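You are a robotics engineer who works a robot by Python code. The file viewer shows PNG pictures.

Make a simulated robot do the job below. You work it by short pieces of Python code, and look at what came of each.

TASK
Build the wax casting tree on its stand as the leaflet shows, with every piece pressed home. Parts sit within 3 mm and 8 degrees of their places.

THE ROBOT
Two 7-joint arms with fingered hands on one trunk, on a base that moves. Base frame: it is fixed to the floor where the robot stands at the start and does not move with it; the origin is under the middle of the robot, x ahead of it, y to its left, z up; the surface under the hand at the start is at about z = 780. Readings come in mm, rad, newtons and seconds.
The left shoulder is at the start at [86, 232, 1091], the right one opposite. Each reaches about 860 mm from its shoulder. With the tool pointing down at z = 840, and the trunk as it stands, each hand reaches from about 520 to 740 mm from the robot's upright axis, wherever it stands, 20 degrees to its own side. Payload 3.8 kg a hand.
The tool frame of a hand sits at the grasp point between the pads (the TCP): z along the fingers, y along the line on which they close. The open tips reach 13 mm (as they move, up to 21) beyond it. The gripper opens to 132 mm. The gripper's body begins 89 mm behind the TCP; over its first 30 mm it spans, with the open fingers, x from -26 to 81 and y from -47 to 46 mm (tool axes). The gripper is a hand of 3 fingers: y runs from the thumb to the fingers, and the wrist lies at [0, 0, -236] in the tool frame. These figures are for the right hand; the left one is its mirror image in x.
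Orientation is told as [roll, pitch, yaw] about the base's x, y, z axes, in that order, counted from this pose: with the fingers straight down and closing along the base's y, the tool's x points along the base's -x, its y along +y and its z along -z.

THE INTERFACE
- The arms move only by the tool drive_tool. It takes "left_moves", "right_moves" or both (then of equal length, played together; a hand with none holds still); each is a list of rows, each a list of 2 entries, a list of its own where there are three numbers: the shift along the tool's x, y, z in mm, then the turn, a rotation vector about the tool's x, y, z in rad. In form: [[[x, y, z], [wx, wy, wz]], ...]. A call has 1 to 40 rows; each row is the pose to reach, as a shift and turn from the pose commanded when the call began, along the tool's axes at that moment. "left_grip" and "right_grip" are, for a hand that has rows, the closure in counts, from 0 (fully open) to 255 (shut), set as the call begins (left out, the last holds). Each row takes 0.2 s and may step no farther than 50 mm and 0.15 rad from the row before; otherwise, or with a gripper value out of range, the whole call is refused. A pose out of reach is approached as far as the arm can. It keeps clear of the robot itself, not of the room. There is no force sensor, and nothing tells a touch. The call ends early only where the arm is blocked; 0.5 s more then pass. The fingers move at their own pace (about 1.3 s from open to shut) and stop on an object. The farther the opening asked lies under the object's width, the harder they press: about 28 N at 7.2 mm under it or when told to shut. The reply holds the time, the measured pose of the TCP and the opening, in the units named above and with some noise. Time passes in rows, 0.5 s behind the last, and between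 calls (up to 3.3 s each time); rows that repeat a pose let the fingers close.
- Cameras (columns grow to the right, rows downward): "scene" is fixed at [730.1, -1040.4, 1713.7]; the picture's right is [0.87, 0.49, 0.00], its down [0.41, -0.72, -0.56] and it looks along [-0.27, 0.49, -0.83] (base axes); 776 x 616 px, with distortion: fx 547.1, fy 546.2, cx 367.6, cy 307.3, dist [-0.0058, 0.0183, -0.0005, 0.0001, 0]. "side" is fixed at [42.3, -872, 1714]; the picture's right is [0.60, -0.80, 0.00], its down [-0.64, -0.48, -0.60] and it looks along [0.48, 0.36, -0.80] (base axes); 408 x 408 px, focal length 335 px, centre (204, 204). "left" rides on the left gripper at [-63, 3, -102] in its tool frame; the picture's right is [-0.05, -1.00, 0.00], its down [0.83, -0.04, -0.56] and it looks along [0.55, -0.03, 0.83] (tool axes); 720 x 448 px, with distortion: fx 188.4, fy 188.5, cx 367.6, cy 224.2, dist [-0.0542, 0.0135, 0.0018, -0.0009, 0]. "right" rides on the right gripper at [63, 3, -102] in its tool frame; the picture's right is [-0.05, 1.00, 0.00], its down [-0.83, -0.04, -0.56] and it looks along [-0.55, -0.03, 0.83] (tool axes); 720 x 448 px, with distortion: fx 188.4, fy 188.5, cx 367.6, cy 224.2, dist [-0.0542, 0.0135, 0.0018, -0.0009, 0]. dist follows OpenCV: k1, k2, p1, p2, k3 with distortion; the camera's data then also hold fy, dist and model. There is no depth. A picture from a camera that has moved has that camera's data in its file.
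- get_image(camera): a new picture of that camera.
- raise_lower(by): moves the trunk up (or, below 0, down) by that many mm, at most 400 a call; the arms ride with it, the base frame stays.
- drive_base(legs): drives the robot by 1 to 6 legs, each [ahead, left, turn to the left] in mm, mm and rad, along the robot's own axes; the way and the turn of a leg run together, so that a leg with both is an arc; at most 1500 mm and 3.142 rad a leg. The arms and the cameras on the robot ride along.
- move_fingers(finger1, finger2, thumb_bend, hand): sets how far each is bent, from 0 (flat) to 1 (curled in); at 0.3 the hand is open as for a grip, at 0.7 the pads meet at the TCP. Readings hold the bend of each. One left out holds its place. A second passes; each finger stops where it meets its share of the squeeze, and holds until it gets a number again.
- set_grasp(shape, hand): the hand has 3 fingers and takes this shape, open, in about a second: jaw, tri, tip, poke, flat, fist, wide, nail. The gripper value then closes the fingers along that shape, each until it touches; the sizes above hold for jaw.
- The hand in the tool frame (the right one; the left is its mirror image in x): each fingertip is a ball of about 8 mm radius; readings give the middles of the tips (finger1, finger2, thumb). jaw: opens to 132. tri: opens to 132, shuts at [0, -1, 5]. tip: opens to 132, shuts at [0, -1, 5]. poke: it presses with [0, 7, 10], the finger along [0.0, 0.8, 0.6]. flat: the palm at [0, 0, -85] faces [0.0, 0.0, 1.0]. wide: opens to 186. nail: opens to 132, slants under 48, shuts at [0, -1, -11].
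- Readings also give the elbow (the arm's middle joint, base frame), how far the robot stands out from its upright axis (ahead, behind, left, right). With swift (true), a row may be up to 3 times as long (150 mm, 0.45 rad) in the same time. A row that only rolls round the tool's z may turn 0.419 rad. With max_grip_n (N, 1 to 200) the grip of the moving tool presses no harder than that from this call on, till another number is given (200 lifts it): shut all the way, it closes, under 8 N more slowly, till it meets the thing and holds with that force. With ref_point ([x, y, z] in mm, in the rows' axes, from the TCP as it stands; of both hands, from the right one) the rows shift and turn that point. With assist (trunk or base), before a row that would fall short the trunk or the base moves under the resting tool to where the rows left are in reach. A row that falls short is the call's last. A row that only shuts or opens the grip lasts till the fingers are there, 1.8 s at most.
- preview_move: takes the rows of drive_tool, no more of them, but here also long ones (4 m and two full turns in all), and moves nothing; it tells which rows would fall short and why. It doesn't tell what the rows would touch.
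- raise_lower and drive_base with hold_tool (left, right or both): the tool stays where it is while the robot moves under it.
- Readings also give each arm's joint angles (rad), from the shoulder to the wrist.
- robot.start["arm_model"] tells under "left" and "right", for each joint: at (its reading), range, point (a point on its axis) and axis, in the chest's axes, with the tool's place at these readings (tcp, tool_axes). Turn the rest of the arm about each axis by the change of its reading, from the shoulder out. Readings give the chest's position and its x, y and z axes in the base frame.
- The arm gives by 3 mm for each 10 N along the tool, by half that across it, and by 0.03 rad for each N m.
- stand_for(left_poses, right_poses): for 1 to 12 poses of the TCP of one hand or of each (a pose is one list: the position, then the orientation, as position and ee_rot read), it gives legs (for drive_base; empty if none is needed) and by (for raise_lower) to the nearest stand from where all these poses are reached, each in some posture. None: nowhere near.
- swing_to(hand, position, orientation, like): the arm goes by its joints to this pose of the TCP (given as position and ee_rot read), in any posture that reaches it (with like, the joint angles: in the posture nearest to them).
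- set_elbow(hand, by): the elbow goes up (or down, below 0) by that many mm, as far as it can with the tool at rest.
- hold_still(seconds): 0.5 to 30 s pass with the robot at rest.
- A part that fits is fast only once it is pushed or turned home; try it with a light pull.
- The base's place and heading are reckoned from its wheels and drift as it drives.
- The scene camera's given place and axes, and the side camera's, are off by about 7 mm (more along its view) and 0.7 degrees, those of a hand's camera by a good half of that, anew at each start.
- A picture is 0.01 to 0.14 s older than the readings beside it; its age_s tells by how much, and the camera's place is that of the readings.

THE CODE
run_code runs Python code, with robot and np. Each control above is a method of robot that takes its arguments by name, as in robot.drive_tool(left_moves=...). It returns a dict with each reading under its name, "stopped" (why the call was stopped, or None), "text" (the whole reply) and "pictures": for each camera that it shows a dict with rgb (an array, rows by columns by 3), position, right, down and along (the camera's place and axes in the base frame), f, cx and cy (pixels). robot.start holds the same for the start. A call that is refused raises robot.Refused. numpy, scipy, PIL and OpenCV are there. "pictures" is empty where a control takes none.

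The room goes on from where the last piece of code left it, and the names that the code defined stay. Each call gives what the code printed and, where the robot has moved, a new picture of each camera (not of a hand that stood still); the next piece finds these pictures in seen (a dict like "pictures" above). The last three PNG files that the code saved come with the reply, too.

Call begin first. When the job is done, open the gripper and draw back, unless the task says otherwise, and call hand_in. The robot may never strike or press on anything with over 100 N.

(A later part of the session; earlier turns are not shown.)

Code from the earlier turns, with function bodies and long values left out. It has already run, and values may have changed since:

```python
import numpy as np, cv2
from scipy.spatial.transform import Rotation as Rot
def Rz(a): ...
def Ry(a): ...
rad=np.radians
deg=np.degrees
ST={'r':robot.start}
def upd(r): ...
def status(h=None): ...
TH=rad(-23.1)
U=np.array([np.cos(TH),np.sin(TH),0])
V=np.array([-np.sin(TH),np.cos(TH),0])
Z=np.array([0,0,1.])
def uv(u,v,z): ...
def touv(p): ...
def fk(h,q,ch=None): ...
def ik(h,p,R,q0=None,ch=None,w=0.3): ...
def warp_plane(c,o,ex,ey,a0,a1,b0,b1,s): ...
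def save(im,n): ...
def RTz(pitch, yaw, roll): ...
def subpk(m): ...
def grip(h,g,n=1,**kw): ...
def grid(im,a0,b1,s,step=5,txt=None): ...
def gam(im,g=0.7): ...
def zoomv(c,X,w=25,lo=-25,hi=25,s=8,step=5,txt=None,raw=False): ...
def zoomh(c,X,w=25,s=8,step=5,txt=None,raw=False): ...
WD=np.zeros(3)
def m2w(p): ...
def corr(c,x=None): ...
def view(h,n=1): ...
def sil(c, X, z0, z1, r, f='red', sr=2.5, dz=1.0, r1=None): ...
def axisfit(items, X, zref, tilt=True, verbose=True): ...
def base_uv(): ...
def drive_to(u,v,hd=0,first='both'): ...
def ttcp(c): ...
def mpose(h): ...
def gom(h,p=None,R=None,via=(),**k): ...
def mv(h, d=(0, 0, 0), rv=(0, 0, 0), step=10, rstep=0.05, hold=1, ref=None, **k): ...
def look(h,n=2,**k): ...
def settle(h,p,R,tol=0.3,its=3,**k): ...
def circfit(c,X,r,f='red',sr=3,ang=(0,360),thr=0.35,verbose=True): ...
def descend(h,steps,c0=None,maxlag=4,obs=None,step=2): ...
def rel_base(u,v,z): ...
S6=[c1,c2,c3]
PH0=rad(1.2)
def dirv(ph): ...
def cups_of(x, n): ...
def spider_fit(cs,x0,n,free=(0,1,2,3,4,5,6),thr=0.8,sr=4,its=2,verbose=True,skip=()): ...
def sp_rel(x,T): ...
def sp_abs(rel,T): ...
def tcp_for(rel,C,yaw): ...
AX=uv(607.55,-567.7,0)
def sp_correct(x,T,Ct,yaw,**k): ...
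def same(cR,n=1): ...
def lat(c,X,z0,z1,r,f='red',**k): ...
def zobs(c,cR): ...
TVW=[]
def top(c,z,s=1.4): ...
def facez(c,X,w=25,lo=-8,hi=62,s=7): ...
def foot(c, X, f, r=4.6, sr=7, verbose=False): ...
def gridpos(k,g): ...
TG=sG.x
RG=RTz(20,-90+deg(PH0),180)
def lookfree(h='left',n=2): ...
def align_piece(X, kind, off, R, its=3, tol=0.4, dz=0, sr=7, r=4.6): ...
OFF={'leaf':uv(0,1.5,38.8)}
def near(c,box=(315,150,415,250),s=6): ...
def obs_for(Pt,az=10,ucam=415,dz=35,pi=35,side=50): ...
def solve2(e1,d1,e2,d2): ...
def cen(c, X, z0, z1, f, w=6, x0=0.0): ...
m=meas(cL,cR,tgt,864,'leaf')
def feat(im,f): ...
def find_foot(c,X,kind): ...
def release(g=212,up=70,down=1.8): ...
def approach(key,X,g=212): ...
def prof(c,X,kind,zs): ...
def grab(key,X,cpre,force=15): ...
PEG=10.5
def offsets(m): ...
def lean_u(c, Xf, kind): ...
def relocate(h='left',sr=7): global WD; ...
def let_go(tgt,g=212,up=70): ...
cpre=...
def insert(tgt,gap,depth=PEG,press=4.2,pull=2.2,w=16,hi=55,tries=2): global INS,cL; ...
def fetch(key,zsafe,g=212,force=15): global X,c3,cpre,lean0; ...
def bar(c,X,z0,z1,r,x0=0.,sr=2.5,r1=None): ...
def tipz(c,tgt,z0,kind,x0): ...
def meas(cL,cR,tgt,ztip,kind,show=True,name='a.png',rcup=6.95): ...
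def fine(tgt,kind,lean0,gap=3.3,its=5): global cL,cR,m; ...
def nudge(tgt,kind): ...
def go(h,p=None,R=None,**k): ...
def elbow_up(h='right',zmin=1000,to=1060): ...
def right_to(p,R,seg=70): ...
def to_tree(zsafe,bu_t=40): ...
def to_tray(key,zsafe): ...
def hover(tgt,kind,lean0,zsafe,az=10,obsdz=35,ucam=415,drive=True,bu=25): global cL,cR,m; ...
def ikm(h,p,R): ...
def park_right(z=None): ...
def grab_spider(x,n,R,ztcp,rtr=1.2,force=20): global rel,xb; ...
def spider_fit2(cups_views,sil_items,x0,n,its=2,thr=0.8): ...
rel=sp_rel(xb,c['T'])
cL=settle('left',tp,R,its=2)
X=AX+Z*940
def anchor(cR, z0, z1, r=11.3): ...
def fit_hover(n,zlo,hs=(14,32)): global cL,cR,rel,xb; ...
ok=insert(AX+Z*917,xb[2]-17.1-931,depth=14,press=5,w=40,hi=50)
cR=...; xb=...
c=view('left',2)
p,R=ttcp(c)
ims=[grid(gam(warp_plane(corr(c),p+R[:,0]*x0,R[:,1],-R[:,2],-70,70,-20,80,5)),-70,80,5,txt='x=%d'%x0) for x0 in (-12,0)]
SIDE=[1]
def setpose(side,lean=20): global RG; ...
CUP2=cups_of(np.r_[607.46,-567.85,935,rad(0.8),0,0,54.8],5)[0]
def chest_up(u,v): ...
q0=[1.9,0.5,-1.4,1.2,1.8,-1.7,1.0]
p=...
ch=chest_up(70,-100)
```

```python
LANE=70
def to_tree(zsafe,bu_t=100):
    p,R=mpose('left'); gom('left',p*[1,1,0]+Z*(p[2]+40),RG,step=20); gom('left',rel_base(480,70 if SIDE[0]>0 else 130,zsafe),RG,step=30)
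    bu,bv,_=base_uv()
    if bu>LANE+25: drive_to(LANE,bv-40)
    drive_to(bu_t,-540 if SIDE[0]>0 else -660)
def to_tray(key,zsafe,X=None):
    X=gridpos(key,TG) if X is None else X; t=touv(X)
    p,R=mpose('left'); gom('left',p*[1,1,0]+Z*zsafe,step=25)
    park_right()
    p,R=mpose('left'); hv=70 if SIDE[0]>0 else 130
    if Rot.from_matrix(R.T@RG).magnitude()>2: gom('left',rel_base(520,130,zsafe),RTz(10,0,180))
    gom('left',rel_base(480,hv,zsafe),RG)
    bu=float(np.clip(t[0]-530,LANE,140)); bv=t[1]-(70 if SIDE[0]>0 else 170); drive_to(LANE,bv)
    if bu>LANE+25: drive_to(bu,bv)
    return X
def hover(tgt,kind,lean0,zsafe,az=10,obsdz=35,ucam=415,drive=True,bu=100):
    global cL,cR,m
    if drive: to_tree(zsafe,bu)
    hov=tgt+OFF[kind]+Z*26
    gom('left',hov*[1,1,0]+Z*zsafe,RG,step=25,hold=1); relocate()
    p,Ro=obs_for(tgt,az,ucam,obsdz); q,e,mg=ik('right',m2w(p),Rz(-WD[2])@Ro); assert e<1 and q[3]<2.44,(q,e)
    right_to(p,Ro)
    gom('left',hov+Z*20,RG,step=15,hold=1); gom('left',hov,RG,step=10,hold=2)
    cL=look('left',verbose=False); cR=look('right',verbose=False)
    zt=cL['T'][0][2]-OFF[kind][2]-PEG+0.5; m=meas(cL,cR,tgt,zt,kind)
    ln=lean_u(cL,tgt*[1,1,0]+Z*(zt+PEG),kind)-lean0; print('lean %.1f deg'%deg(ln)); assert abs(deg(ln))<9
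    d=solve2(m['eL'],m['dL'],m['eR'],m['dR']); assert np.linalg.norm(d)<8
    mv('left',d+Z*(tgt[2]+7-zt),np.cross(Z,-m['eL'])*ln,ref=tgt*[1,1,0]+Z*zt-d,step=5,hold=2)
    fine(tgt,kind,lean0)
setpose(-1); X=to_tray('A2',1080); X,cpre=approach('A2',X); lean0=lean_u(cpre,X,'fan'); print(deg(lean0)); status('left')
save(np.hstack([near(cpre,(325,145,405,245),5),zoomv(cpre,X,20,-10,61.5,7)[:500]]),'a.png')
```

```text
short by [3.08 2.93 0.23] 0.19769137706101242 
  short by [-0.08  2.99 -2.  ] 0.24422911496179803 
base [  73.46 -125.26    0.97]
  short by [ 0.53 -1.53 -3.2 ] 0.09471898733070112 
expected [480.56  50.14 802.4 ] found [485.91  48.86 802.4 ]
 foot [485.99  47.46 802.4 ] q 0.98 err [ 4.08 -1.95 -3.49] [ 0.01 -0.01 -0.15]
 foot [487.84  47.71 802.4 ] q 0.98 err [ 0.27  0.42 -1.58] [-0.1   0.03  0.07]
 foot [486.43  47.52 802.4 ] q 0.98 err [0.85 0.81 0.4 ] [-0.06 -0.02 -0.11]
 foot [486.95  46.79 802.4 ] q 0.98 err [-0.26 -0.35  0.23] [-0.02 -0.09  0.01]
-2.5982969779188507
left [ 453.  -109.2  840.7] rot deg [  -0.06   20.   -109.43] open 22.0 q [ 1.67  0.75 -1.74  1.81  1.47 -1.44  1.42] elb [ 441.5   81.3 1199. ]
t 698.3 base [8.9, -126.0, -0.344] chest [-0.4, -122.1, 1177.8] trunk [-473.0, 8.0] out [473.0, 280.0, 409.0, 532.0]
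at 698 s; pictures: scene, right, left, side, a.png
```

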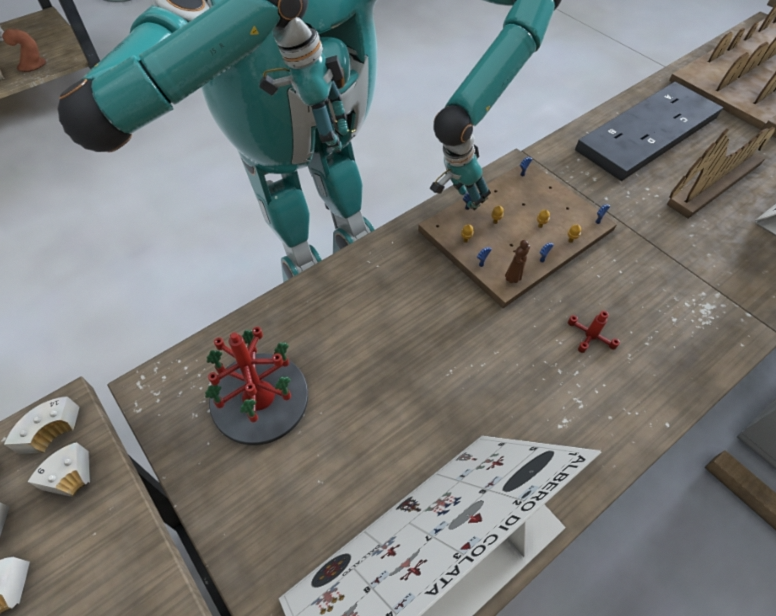

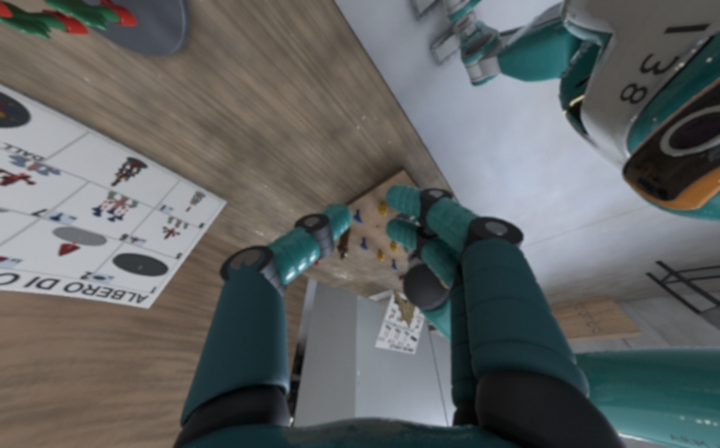

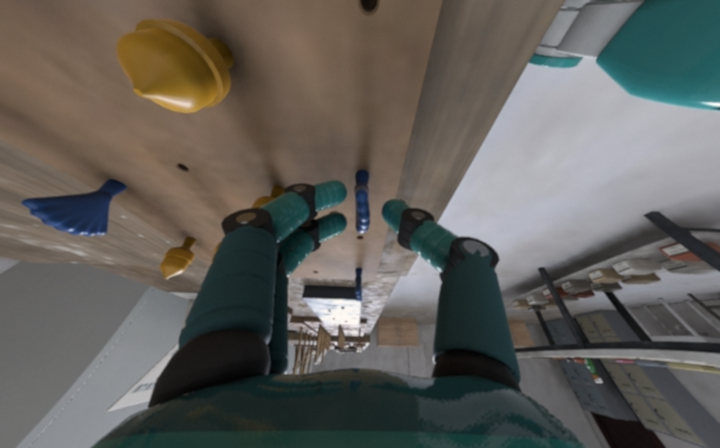

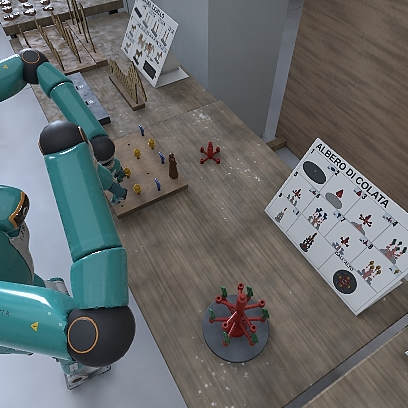

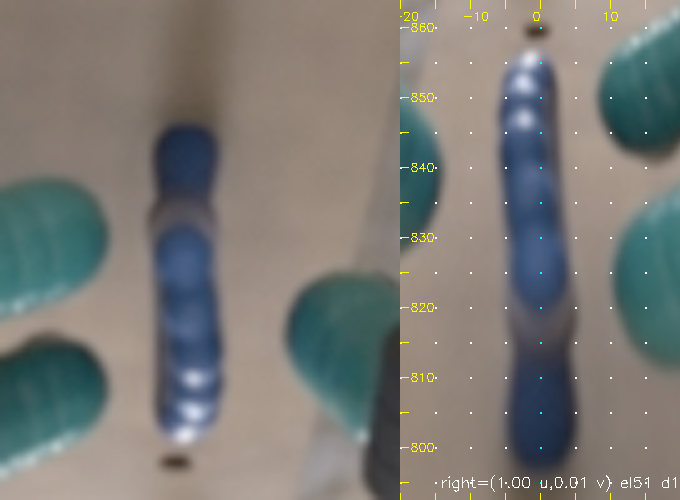

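```python
c3=grab('A2',X,cpre)
tgt=CUP2[1]; hover(tgt,'fan',lean0,1080,az=14,ucam=415); status()
```

```text
closed 6.0 [[-11.7, 11.3, 5.5], [12.3, 9.3, 5.4], [0.0, -10.9, 3.0]]
lifted [ 0.    2.31 29.27] 5.5
base [ 100.29 -665.69    0.91]
relocate: coarse [-6.86 -5.39] shift [-7.79 -5.84 -0.28] mrad [ 0.01 -1.79 -3.46] sd 0.27
  short by [ 1.23  1.66 -2.63] 0.09313691698279293 
L: cup -0.43(q0.96) peg -1.75 stem -1.35 | R: cup 0.30 peg 1.95 col 1.05 stem 3.05 tip 952.7 (951.4) => 1.19 -1.65
lean 2.9 deg
L: cup -0.38(q0.92) peg -0.25 stem -0.50 | R: cup 0.20 peg -0.20 col -0.95 stem 0.65 tip 944.7 (942.7) => -0.05 0.40
L: cup -0.34(q0.79) peg -0.60 stem -0.65 | R: cup 0.20 peg -0.35 col -1.25 stem -0.35 tip 937.2 (938.0) => 0.28 0.55
L: cup -0.41(q0.79) peg -0.60 stem -0.65 | R: cup 0.10 peg -0.40 col -1.30 stem -0.40 tip 937.2 (938.0) => 0.21 0.50
L: cup -0.46(q0.78) peg 0.10 stem 0.20 | R: cup 0.10 peg 0.40 col -0.40 stem 0.40 tip 937.0 (938.0) => -0.60 -0.30
L: cup -0.41(q0.77) peg 0.10 stem 0.15 | R: cup 0.20 peg 0.40 col -0.25 stem 0.40 tip 937.2 (938.0) => -0.53 -0.20
gap 2.5 err 0.53 lean -0.1
left [ 403.7 -759.9  987.8] rot deg [   3.15   20.05 -108.17] open 5.8 q [ 1.9   0.43 -1.6   0.99  1.65 -1.67  0.94] elb [ 247.  -561.2 1246.9]
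right [ 236.7 -657.   923.6] rot deg [  0.06 -35.18  43.37] open 21.9 q [ 1.33  0.51 -1.18  2.04  0.91 -1.22 -0.9 ] elb [   57.2 -1034.1  1081.9]
t 722.8 base [-156.6, -641.1, -0.345] chest [-164.9, -639.8, 1176.1] trunk [-474.0, 8.0] out [617.0, 280.0, 306.0, 356.0]
at 723 s; pictures: scene, right, left, side, b.png, a.png
```

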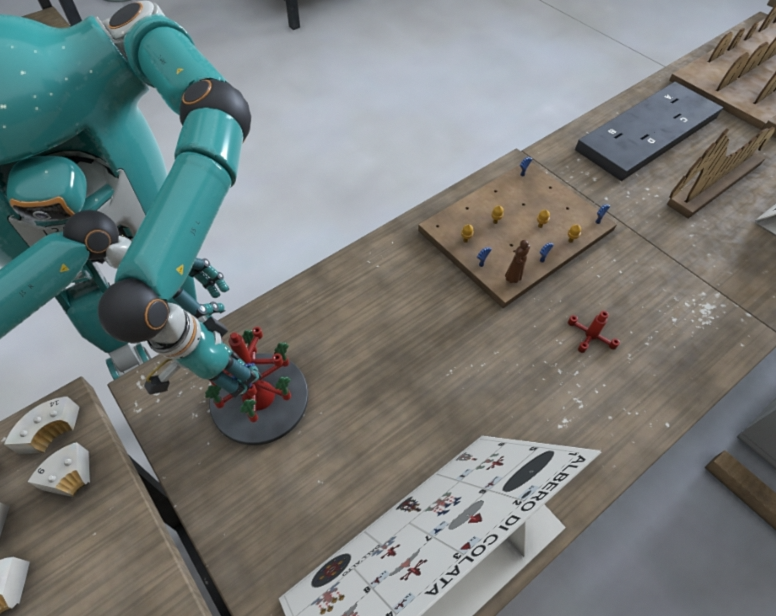

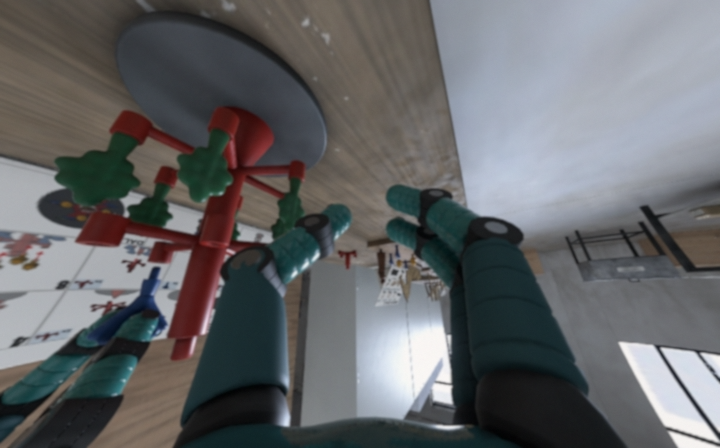

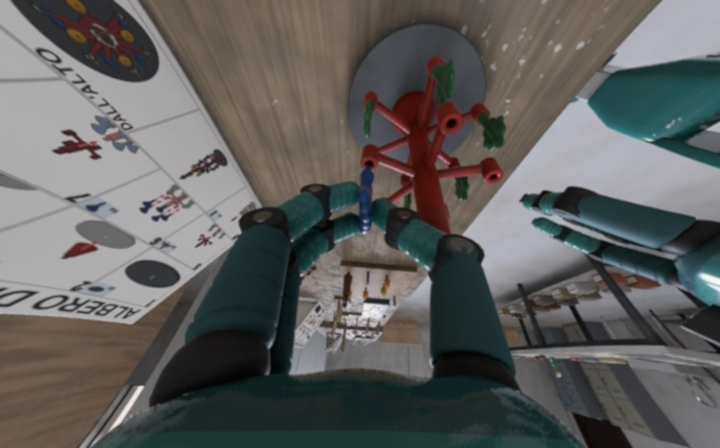

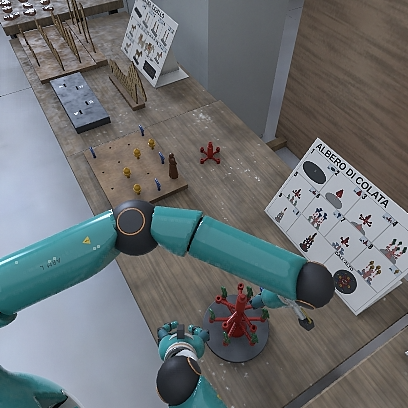

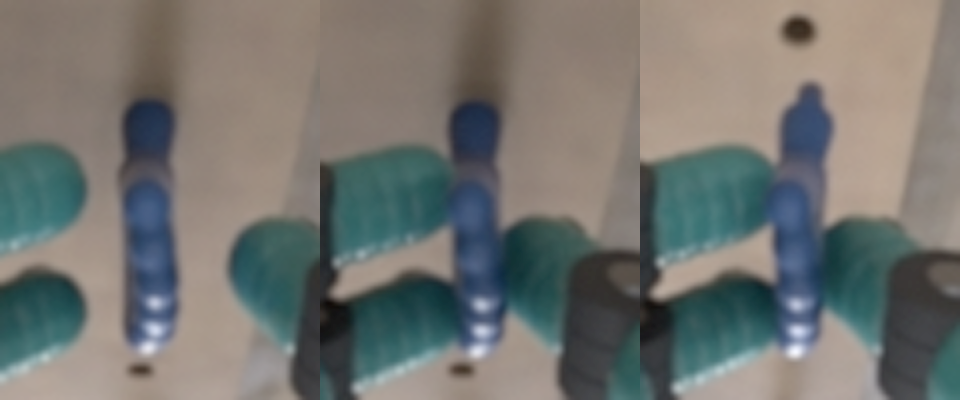

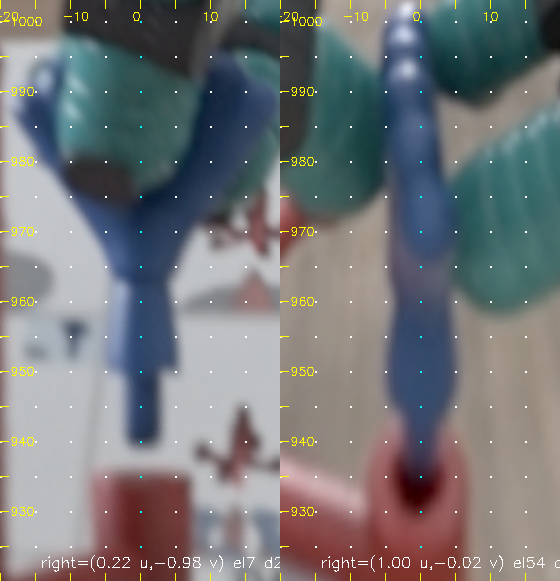

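```python
def fine(tgt,kind,lean0,gap=3.3,its=5):
    global cL,cR,m
    for i in range(its):
        cL=look('left',verbose=False); cR=look('right',verbose=False); zt=cL['T'][0][2]-OFF[kind][2]-PEG+1.2; m=meas(cL,cR,tgt,zt,kind)
        if kind=='leaf' and np.isfinite(m['zt']) and abs(m['zt']-zt)<2: zt=(m['zt']*2+zt)/3
        m['gap']=zt-tgt[2]; d=solve2(m['eL'],m['dL'],m['eR'],m['dR']); assert np.linalg.norm(d)<4; m['err']=np.linalg.norm(d)
        if (np.linalg.norm(d)<0.5 and m['gap']<gap+1.5) or i==its-1: break
        mv('left',d*(0.75 if i else 0.9)+Z*(gap-m['gap'])*(1 if m['gap']>gap+0.9 or m['gap']<2 else 0),step=3,hold=2)
    print('gap %.1f err %.2f lean %.1f'%(m['gap'],m['err'],deg(lean_u(cL,tgt*[1,1,0]+Z*(zt+PEG),kind)-lean0)))
mv('left',solve2(m['eL'],m['dL'],m['eR'],m['dR'])*0.7,-Z*rad(2.2),ref=tgt,hold=2); fine(tgt,'fan',lean0)
if m['err']<0.7 and insert(tgt,m['gap']):
    let_go(tgt,g=220,up=60)
    p,R=mpose('left'); gom('left',uv(660,-520,1070),RTz(0,90,180),hold=2); c=look('left')
    save(np.hstack([zoomh(c,tgt+Z*41,25,8),zoomh(TVW[0],gridpos('D2',TG)+Z*41,25,8)]),'b.png')
```

```text
L: cup -0.52(q0.78) peg -0.40 stem -0.30 | R: cup 0.25 peg 0.45 col -0.05 stem 0.25 tip 937.2 (938.8) => -0.15 -0.15
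gap 3.8 err 0.19 lean -0.3
pressed: in 11.5 lag 3.9 free -0.3
pulled: in 9.8 lag -1.1
pressed: in 11.1 lag 3.6 free -1.4
pulled: in 7.5 lag 0.9
cmd:lag(du,dv) 5.0:-1.5(-0.4,0.7) 8.2:-0.9(-1.1,1.1) 11.6:-0.3(-1.0,0.9) 15.9:1.2(-0.4,0.2) 18.1:3.1(-0.1,-0.0) 19.2:3.9(-0.1,-0.0) 14.4:0.1(-0.6,-0.1) 12.2:-1.4(-0.9,0.1) 14.9:0.8(-0.8,0.1) 17.1:2.5(-0.8,-0.0) 18.4:3.6(-0.7,-0.2) 12.9:-1.0(-0.8,0.2) 10.7:-0.5(-0.6,0.3) NOT OK
at 741 s; pictures: scene, left, side, a.png, c.png
```

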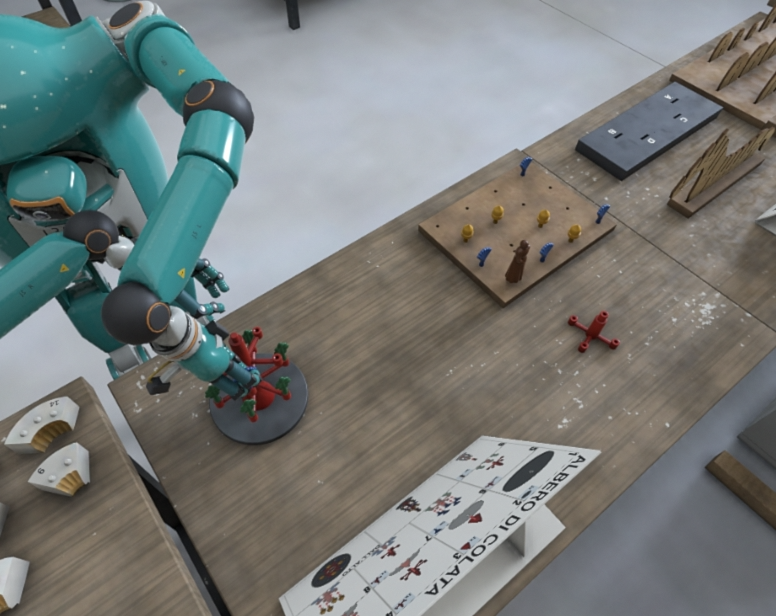

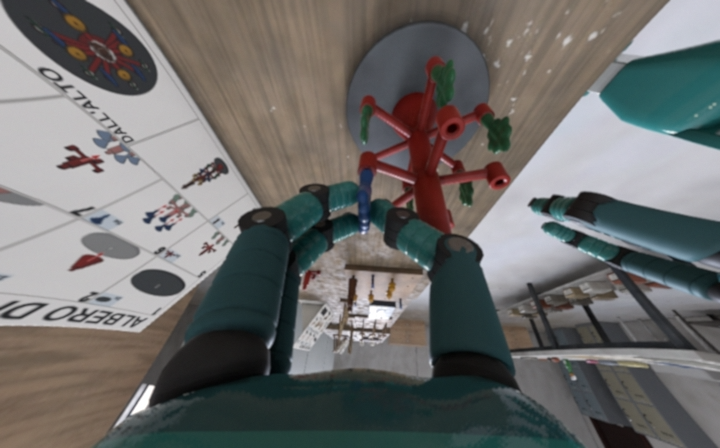

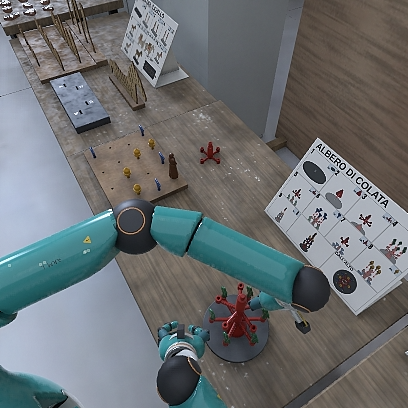

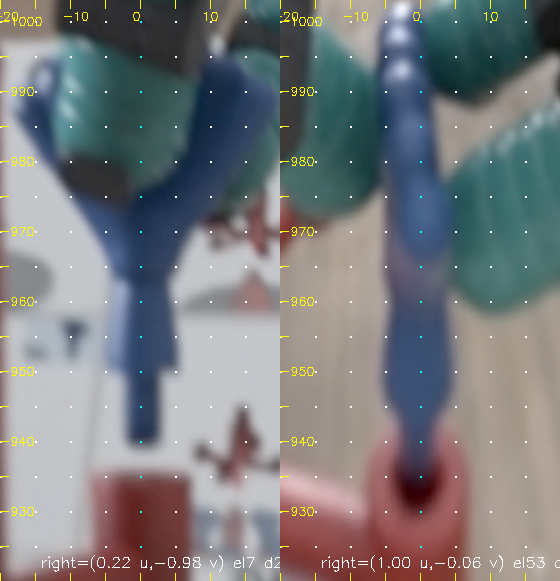

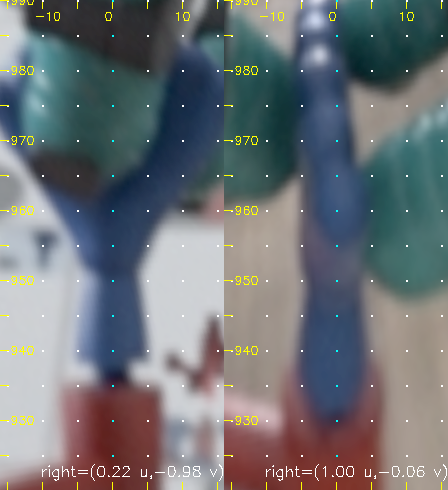

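```python
print(len(INS))
save(np.vstack([np.hstack([zoomv(zobs(INS[i],cR),tgt,12,-10,35,9,txt=str(i)) for i in rng_]) for rng_ in ((2,3,5,6,7,8),(9,10,11,12,12,12))]),'a.png')
```

```text
13
at 741 s; pictures: a.png
```

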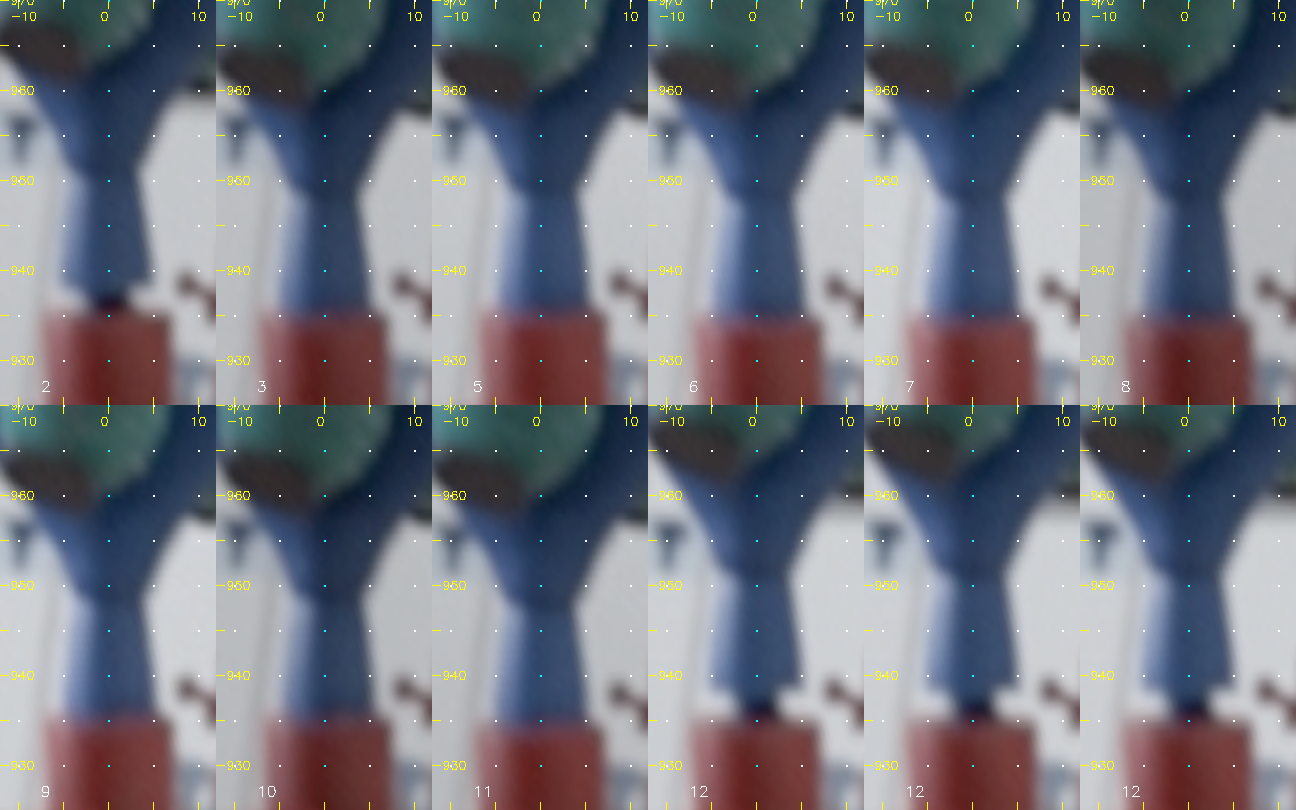

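```python
def rise(ca,cb,tgt,w=9,zr=(5,21),zc=(-12,-3)):
    out=[]
    for z0,z1 in (zr,zc):
        A=zoomv(ca,tgt,w,z0,z1,8,raw=True).astype(np.float32); B=zoomv(cb,tgt,w+2,z0-4.5,z1+4.5,8,raw=True).astype(np.float32)
        pk=subpk(cv2.matchTemplate(B,A,cv2.TM_CCOEFF_NORMED)); out.append(np.nan if pk is None else 4.5-pk[1]/8)
    return out
for i in (2,6,7,11,12): print(i,np.array(rise(zobs(INS[5],cR),zobs(INS[i],cR),tgt,zc=(-21,-12))))
def insert(tgt,gap,depth=PEG,press=4.0,pull=2.3,w=16,hi=55,zr=(5,21),rw=9):
    global cL,INS
    p0=cL['T'][0]; cum=0; log=[]; INS=[]
    def stp(d):
        nonlocal cum
        mv('left',-Z*d,step=2,hold=1); cum+=d; c=look('left',n=1,verbose=False); dp=touv(c['T'][0]-p0); c['obs']=view('right'); INS.append(c)
        log.append('%.1f:%.1f(%.1f,%.1f)'%(cum,cum+dp[2],dp[0],dp[1])); return -dp[2]-gap,cum+dp[2]
    ok=True; inn=-gap; fr=[0]
    for goal in (1.2,3.2,6,depth-1.8):
        if goal<inn+0.5: continue
        inn,lag=stp(goal-inn)
        if lag>2.0: ok=False; break
        fr.append(lag)
    free=np.mean(fr[-2:])
    if ok:
        inn,lag=stp(depth-inn+2)
        for i in range(5):
            if lag-free>=press-0.4: break
            inn,lag=stp(min(2.2,press+free-lag+0.3))
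        upd(robot.hold_still(seconds=2)); ip=len(INS)-1; inn_p=inn; cum_p=cum; load=lag-free; print('pressed: in %.1f load %.1f'%(inn,load))
        ok=inn>depth-1.6
    if ok:
        inn,lag=stp(-load-0.5); inn,lag=stp(-(pull-0.5)); iq=len(INS)-1; rs=rise(zobs(INS[ip],cR),zobs(INS[iq],cR),tgt,rw,zr,(-21,-12))
        print('pulled: hand rose %.1f load %.1f piece rose %.2f (cup %.2f)'%(inn_p-inn,lag-free,rs[0],rs[1])); ok=bool(rs[0]-(rs[1] if abs(rs[1])<1 else 0)<0.6) and lag-free<-0.4
        inn,lag=stp(cum_p-cum); upd(robot.hold_still(seconds=2)); print('pressed again: in %.1f load %.1f'%(inn,lag-free)); mv('left',Z*(lag-free+0.3),step=2)
        save(np.hstack([zoomv(zobs(c,cR),tgt,w,-15,hi,5,txt=' ') for c in (INS[ip],INS[iq])]),'c.png')
    else: save(np.hstack([zoomv(zobs(INS[-1],cR),tgt,w,-15,hi,7),zoomv(INS[-1],tgt,w,-15,hi,7)]),'c.png')
    print('cmd:lag(du,dv)',' '.join(log),'OK' if ok else 'NOT OK'); return ok
z_in0=cL['T'][0][2]-m['gap']
mv('left',U*0.5); cL=look('left',verbose=False); cR=look('right',verbose=False); gap=cL['T'][0][2]-z_in0; print(gap)
if insert(tgt,gap):
    let_go(tgt,g=220,up=60)
    gom('left',uv(660,-520,1070),RTz(0,90,180),hold=2); c=look('left')
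    save(np.hstack([zoomh(c,tgt+Z*41,25,8),zoomh(TVW[0],gridpos('D2',TG)+Z*41,25,8)]),'b.png')
```

```text
2 [ 1.76 -0.23]
6 [-0.61 -0.87]
7 [-0.71 -0.96]
11 [-0.97 -1.26]
12 [ 2.12 -0.69]
-7.951848301288123
pressed: in 11.2 load 3.6
pulled: hand rose 1.1 load -1.2 piece rose -0.73 (cup -0.79)
pressed again: in 11.3 load 3.5
cmd:lag(du,dv) 0.7:0.2(0.0,0.1) 4.8:1.9(-0.3,0.1) 7.0:3.7(-0.6,0.0) 2.9:0.2(-0.6,0.1) 1.1:-1.1(-0.6,0.5) 7.0:3.6(-0.2,0.1) OK
reg left 237 62 med 0.30 dx [ 1.02 -0.63  0.68 -0.62 -1.27  0.3 ] sd 0.17
at 755 s; pictures: scene, left, side, c.png, b.png
```

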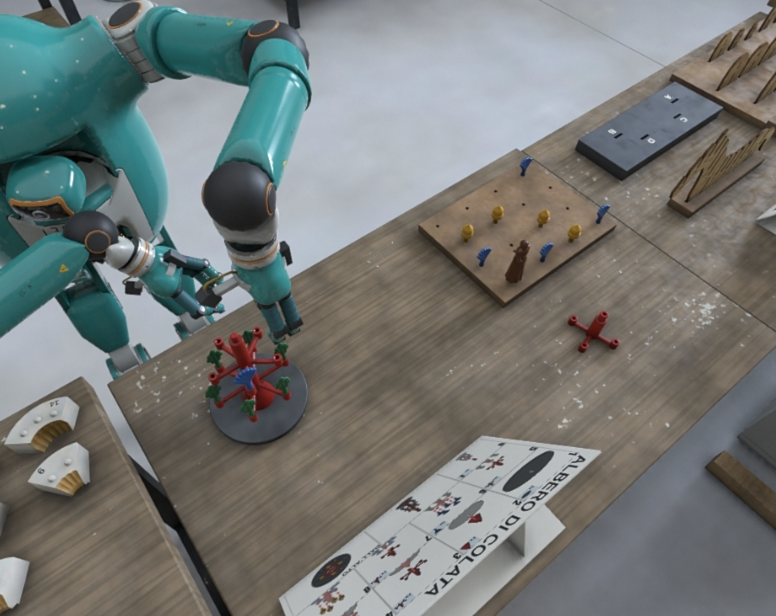

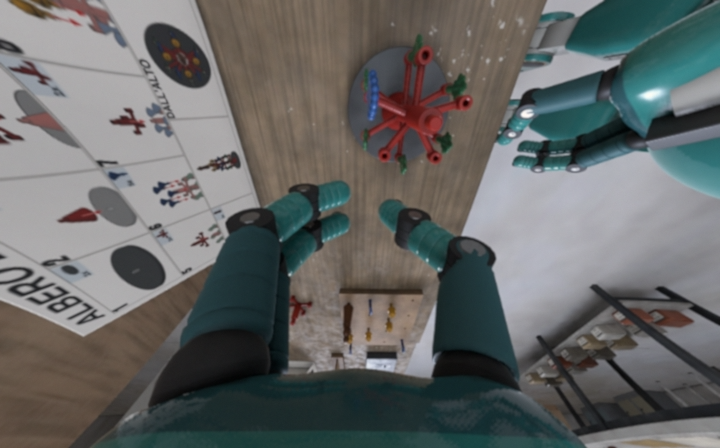

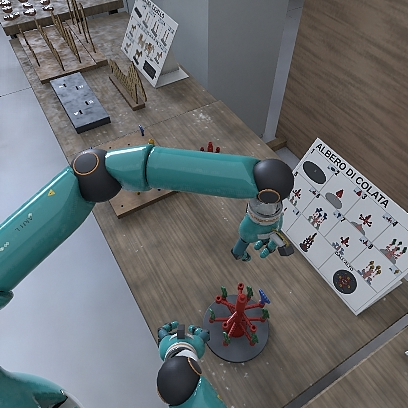

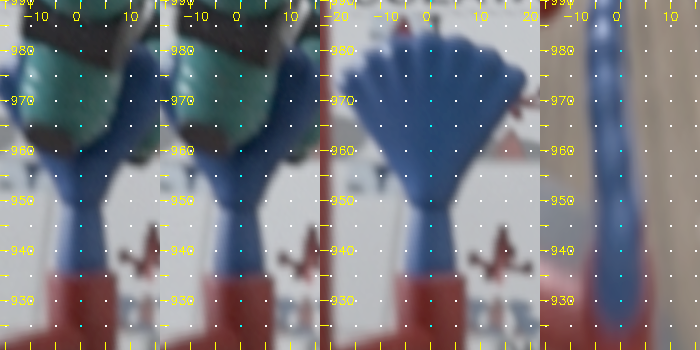

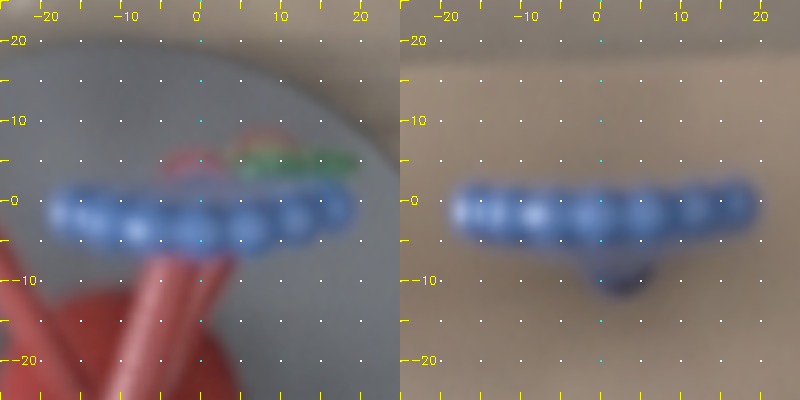

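```python
def hover(tgt,kind,lean0,zsafe,az=10,obsdz=35,ucam=415,drive=True,bu=100,dyaw=0):
    global cL,cR,m
    if drive: to_tree(zsafe,bu)
    hov=tgt+OFF[kind]+Z*26
    gom('left',hov*[1,1,0]+Z*zsafe,RG,step=25,hold=1); relocate()
    p,Ro=obs_for(tgt,az,ucam,obsdz); q,e,mg=ik('right',m2w(p),Rz(-WD[2])@Ro); assert e<1 and q[3]<2.44,(q,e)
    right_to(p,Ro)
    gom('left',hov+Z*20,RG,step=15,hold=1); gom('left',hov,RG,step=10,hold=2)
    cL=look('left',verbose=False); cR=look('right',verbose=False)
    zt=cL['T'][0][2]-OFF[kind][2]-PEG+1.2; m=meas(cL,cR,tgt,zt,kind)
    ln=lean_u(cL,tgt*[1,1,0]+Z*(zt+PEG),kind)-lean0; print('lean %.1f deg'%deg(ln)); assert abs(deg(ln))<9
    d=solve2(m['eL'],m['dL'],m['eR'],m['dR']); assert np.linalg.norm(d)<8
    mv('left',d+Z*(tgt[2]+7-zt),np.cross(Z,-m['eL'])*ln+Z*rad(dyaw),ref=tgt*[1,1,0]+Z*zt-d,step=5,hold=2)
    fine(tgt,kind,lean0)
fetch('A4',1080)
tgt=CUP2[0]; hover(tgt,'fan',lean0,1080,az=10,ucam=405,dyaw=-2)
XF=gridpos('D1',TG); print(touv(XF))
save(np.hstack([zoomv(k,XF,30,-10,120,5) for k in (S6[2],TVW[0],TVW[3],TVW[4],TVW[5])]),'c.png')
```

```text
short by [ 2.36 -1.75 -0.68] 0.33137633764852387 
  short by [-0.09  2.53  2.76] 0.23426799204270787 
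base [69.71 77.86  1.02]
expected [475.79 229.5  802.4 ] found [476.07 235.44 802.4 ]
 foot [476.13 234.33 802.4 ] q 0.97 err [-1.43  6.81 -7.03] [ 0.21 -0.2  -0.01]
 foot [476.27 236.24 802.4 ] q 0.98 err [ 0.15  0.1  -0.21] [ 0.12 -0.18  0.05]
 foot [476.29 235.21 802.4 ] q 0.98 err [-0.5   0.66 -1.35] [ 0.13 -0.11 -0.01]
 foot [475.67 236.34 802.4 ] q 0.98 err [ 0.49 -0.25  0.25] [ 0.25 -0.21  0.04]
 foot [475.6  235.41 802.4 ] q 0.98 err [-0.42 -0.14  0.81] [ 0.2  -0.14  0.04]
 foot [476.01 236.63 802.4 ] q 0.98 err [-0.38  0.27 -0.76] [ 0.3  -0.22  0.03]
closed 6.3 [[-12.7, 11.0, 4.9], [12.8, 10.0, 4.8], [-0.2, -9.5, 4.2]]
lifted [ 0.31  0.54 31.1 ] 6.0
base [  98.75 -646.96    0.16]
relocate: coarse [ -0.94 -13.95] shift [ -2.18 -14.8    0.04] mrad [ 1.07 -1.97 -6.01] sd 0.21
  short by [-2.32  1.9  -2.1 ] 0.2062766112722252 
L: cup -0.44(q0.96) peg -1.40 stem -1.20 | R: cup 0.80 peg 0.50 col 0.15 stem 0.60 tip 950.9 (951.6) => 0.90 0.27
lean 3.3 deg
L: cup -0.43(q0.79) peg -1.45 stem -1.65 | R: cup 0.70 peg 0.50 col 0.05 stem 0.50 tip 942.2 (943.2) => 1.09 0.20
L: cup -0.56(q0.75) peg -0.75 stem -0.70 | R: cup 0.80 peg 1.45 col 0.90 stem 1.45 tip 937.0 (939.0) => 0.18 -0.65
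L: cup -0.23(q0.76) peg -0.10 stem -0.30 | R: cup 0.80 peg 0.65 col 0.20 stem 0.65 tip 937.1 (938.9) => -0.06 0.15
gap 3.9 err 0.18 lean 0.6
[691.96 -13.79 802.4 ]
at 801 s; pictures: scene, right, left, side, b.png, a.png, c.png
```

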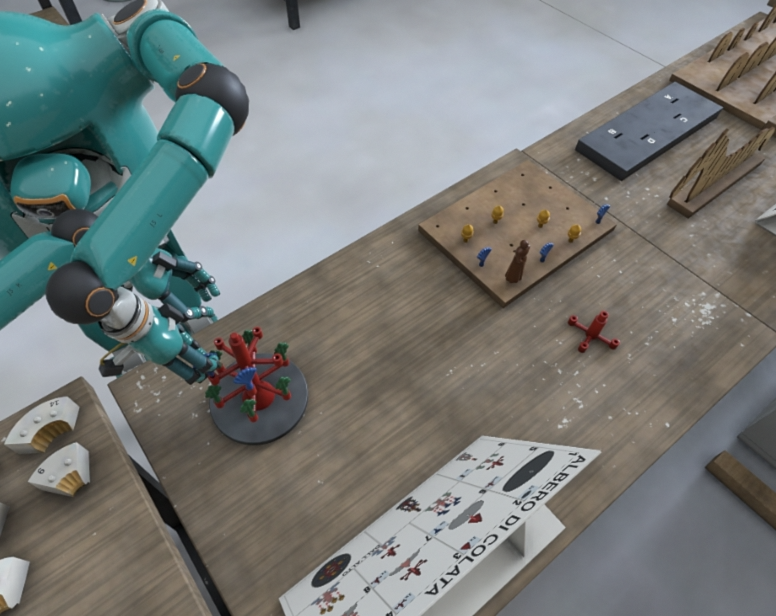

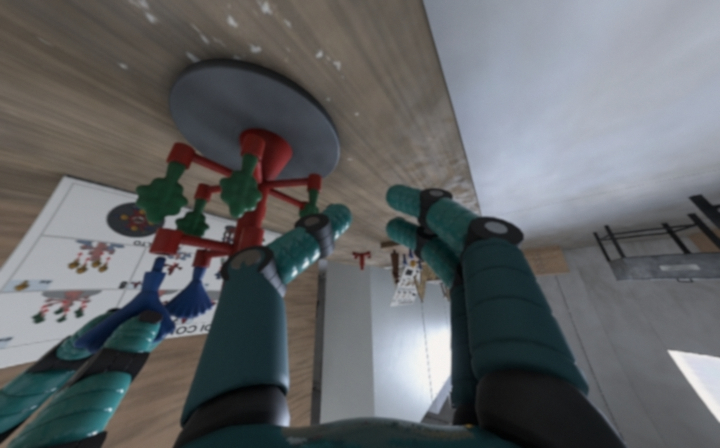

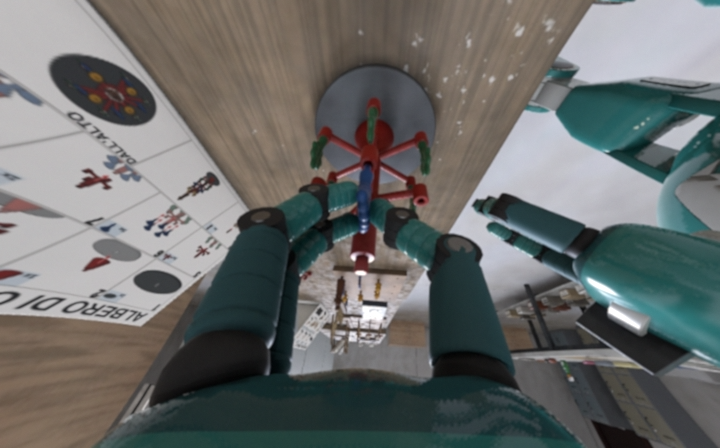

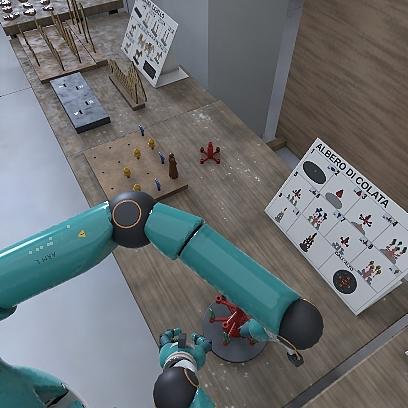

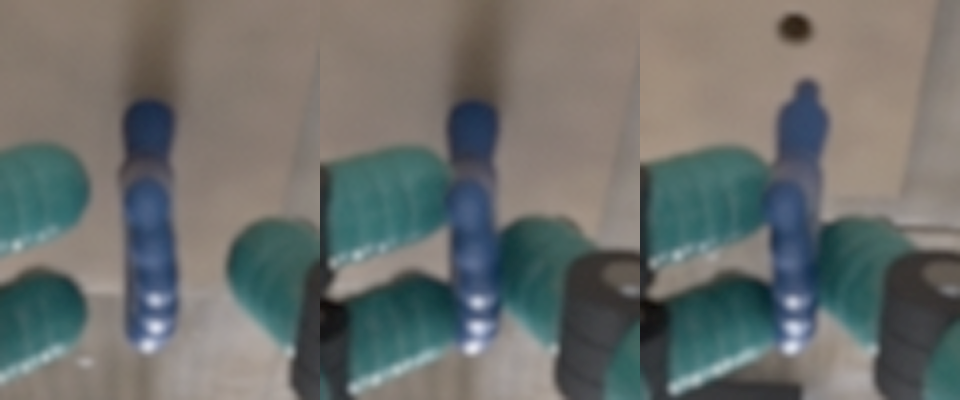

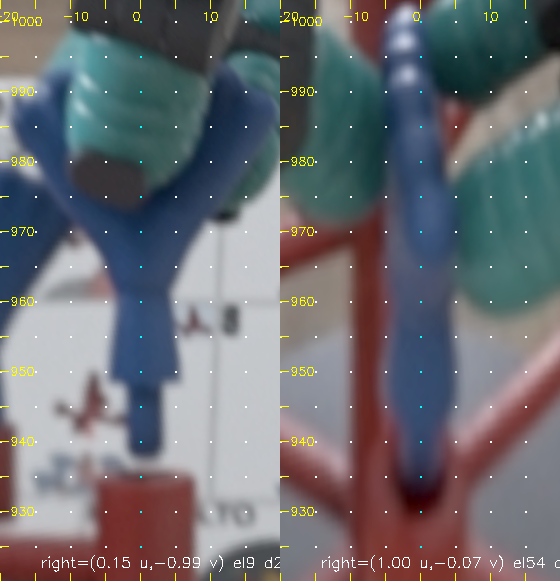

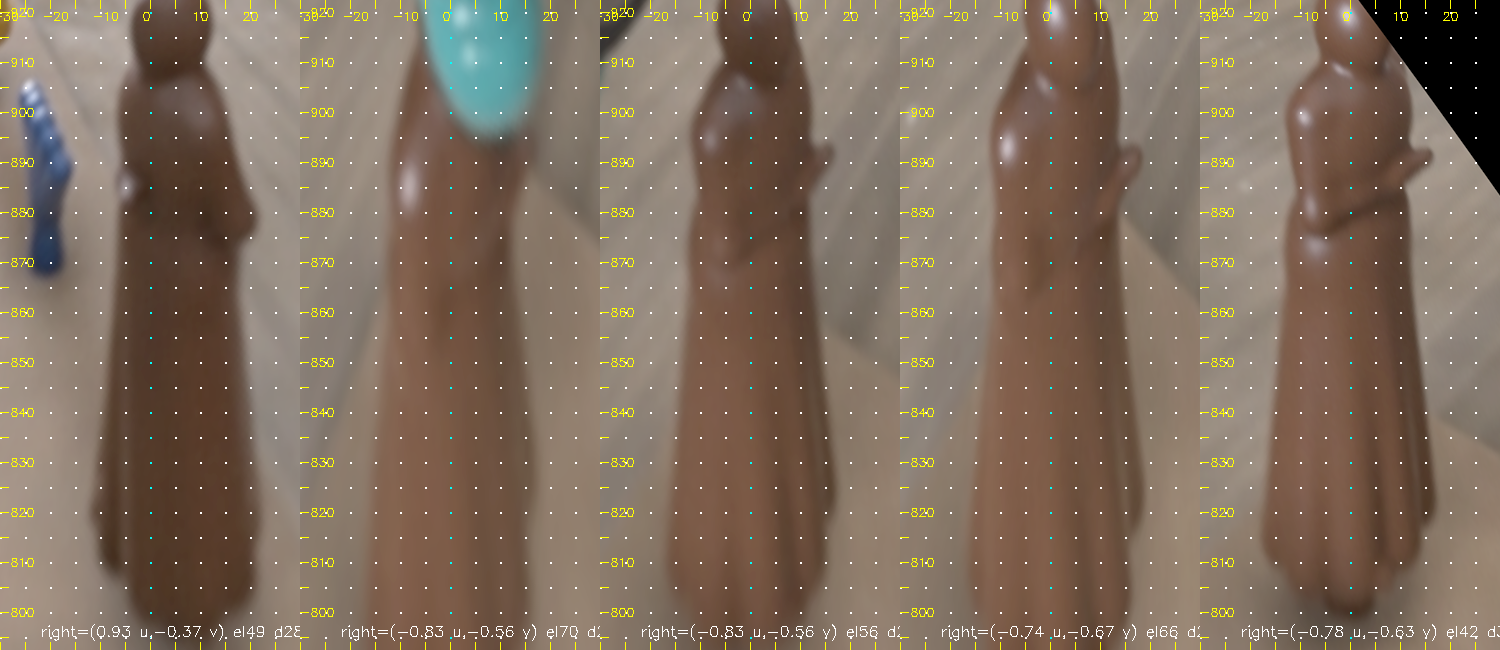

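```python
if insert(tgt,m['gap']-0.5):
    let_go(tgt,g=220,up=60)
    setpose(-1,28); X=to_tray('C1',1080); grip('left',221)
    gom('left',X+OFF['fan']+Z*110-V*25,RG,step=25,hold=2); c=lookfree(); Y=find_foot(c,X,'fan'); print(touv(X),touv(Y)); Y,q=foot(c,Y,'blue'); print(touv(Y),q)
    XFn=gridpos('D1',TG)+(Y-X); X=Y
    save(zoomh(c,XFn+Z*88,45,6),'a.png'); print(touv(c['position']-XFn))
```

```text
pressed: in 10.2 load 4.0
pulled: hand rose 1.2 load -1.1 piece rose -0.57 (cup -0.88)
pressed again: in 10.1 load 4.1
cmd:lag(du,dv) 4.6:0.8(0.1,0.1) 7.4:1.1(-0.7,0.4) 10.5:0.6(-0.6,0.4) 12.7:0.6(-0.5,0.4) 16.5:3.3(-0.2,0.3) 18.1:4.6(-0.0,0.1) 13.7:0.9(-0.7,0.2) 11.9:-0.5(-0.5,0.3) 18.1:4.7(-0.5,-0.3) OK
base [  68.57 -214.38    0.08]
  short by [-0.9   3.78 -1.7 ] 0.3271032525823735 
[622.65 -35.83 802.4 ] [623.52 -36.22 802.4 ]
[623.49 -37.08 802.4 ] 0.96772206
[-76.24 -90.31 209.2 ]
at 829 s; pictures: scene, right, left, side, c.png, a.png
```

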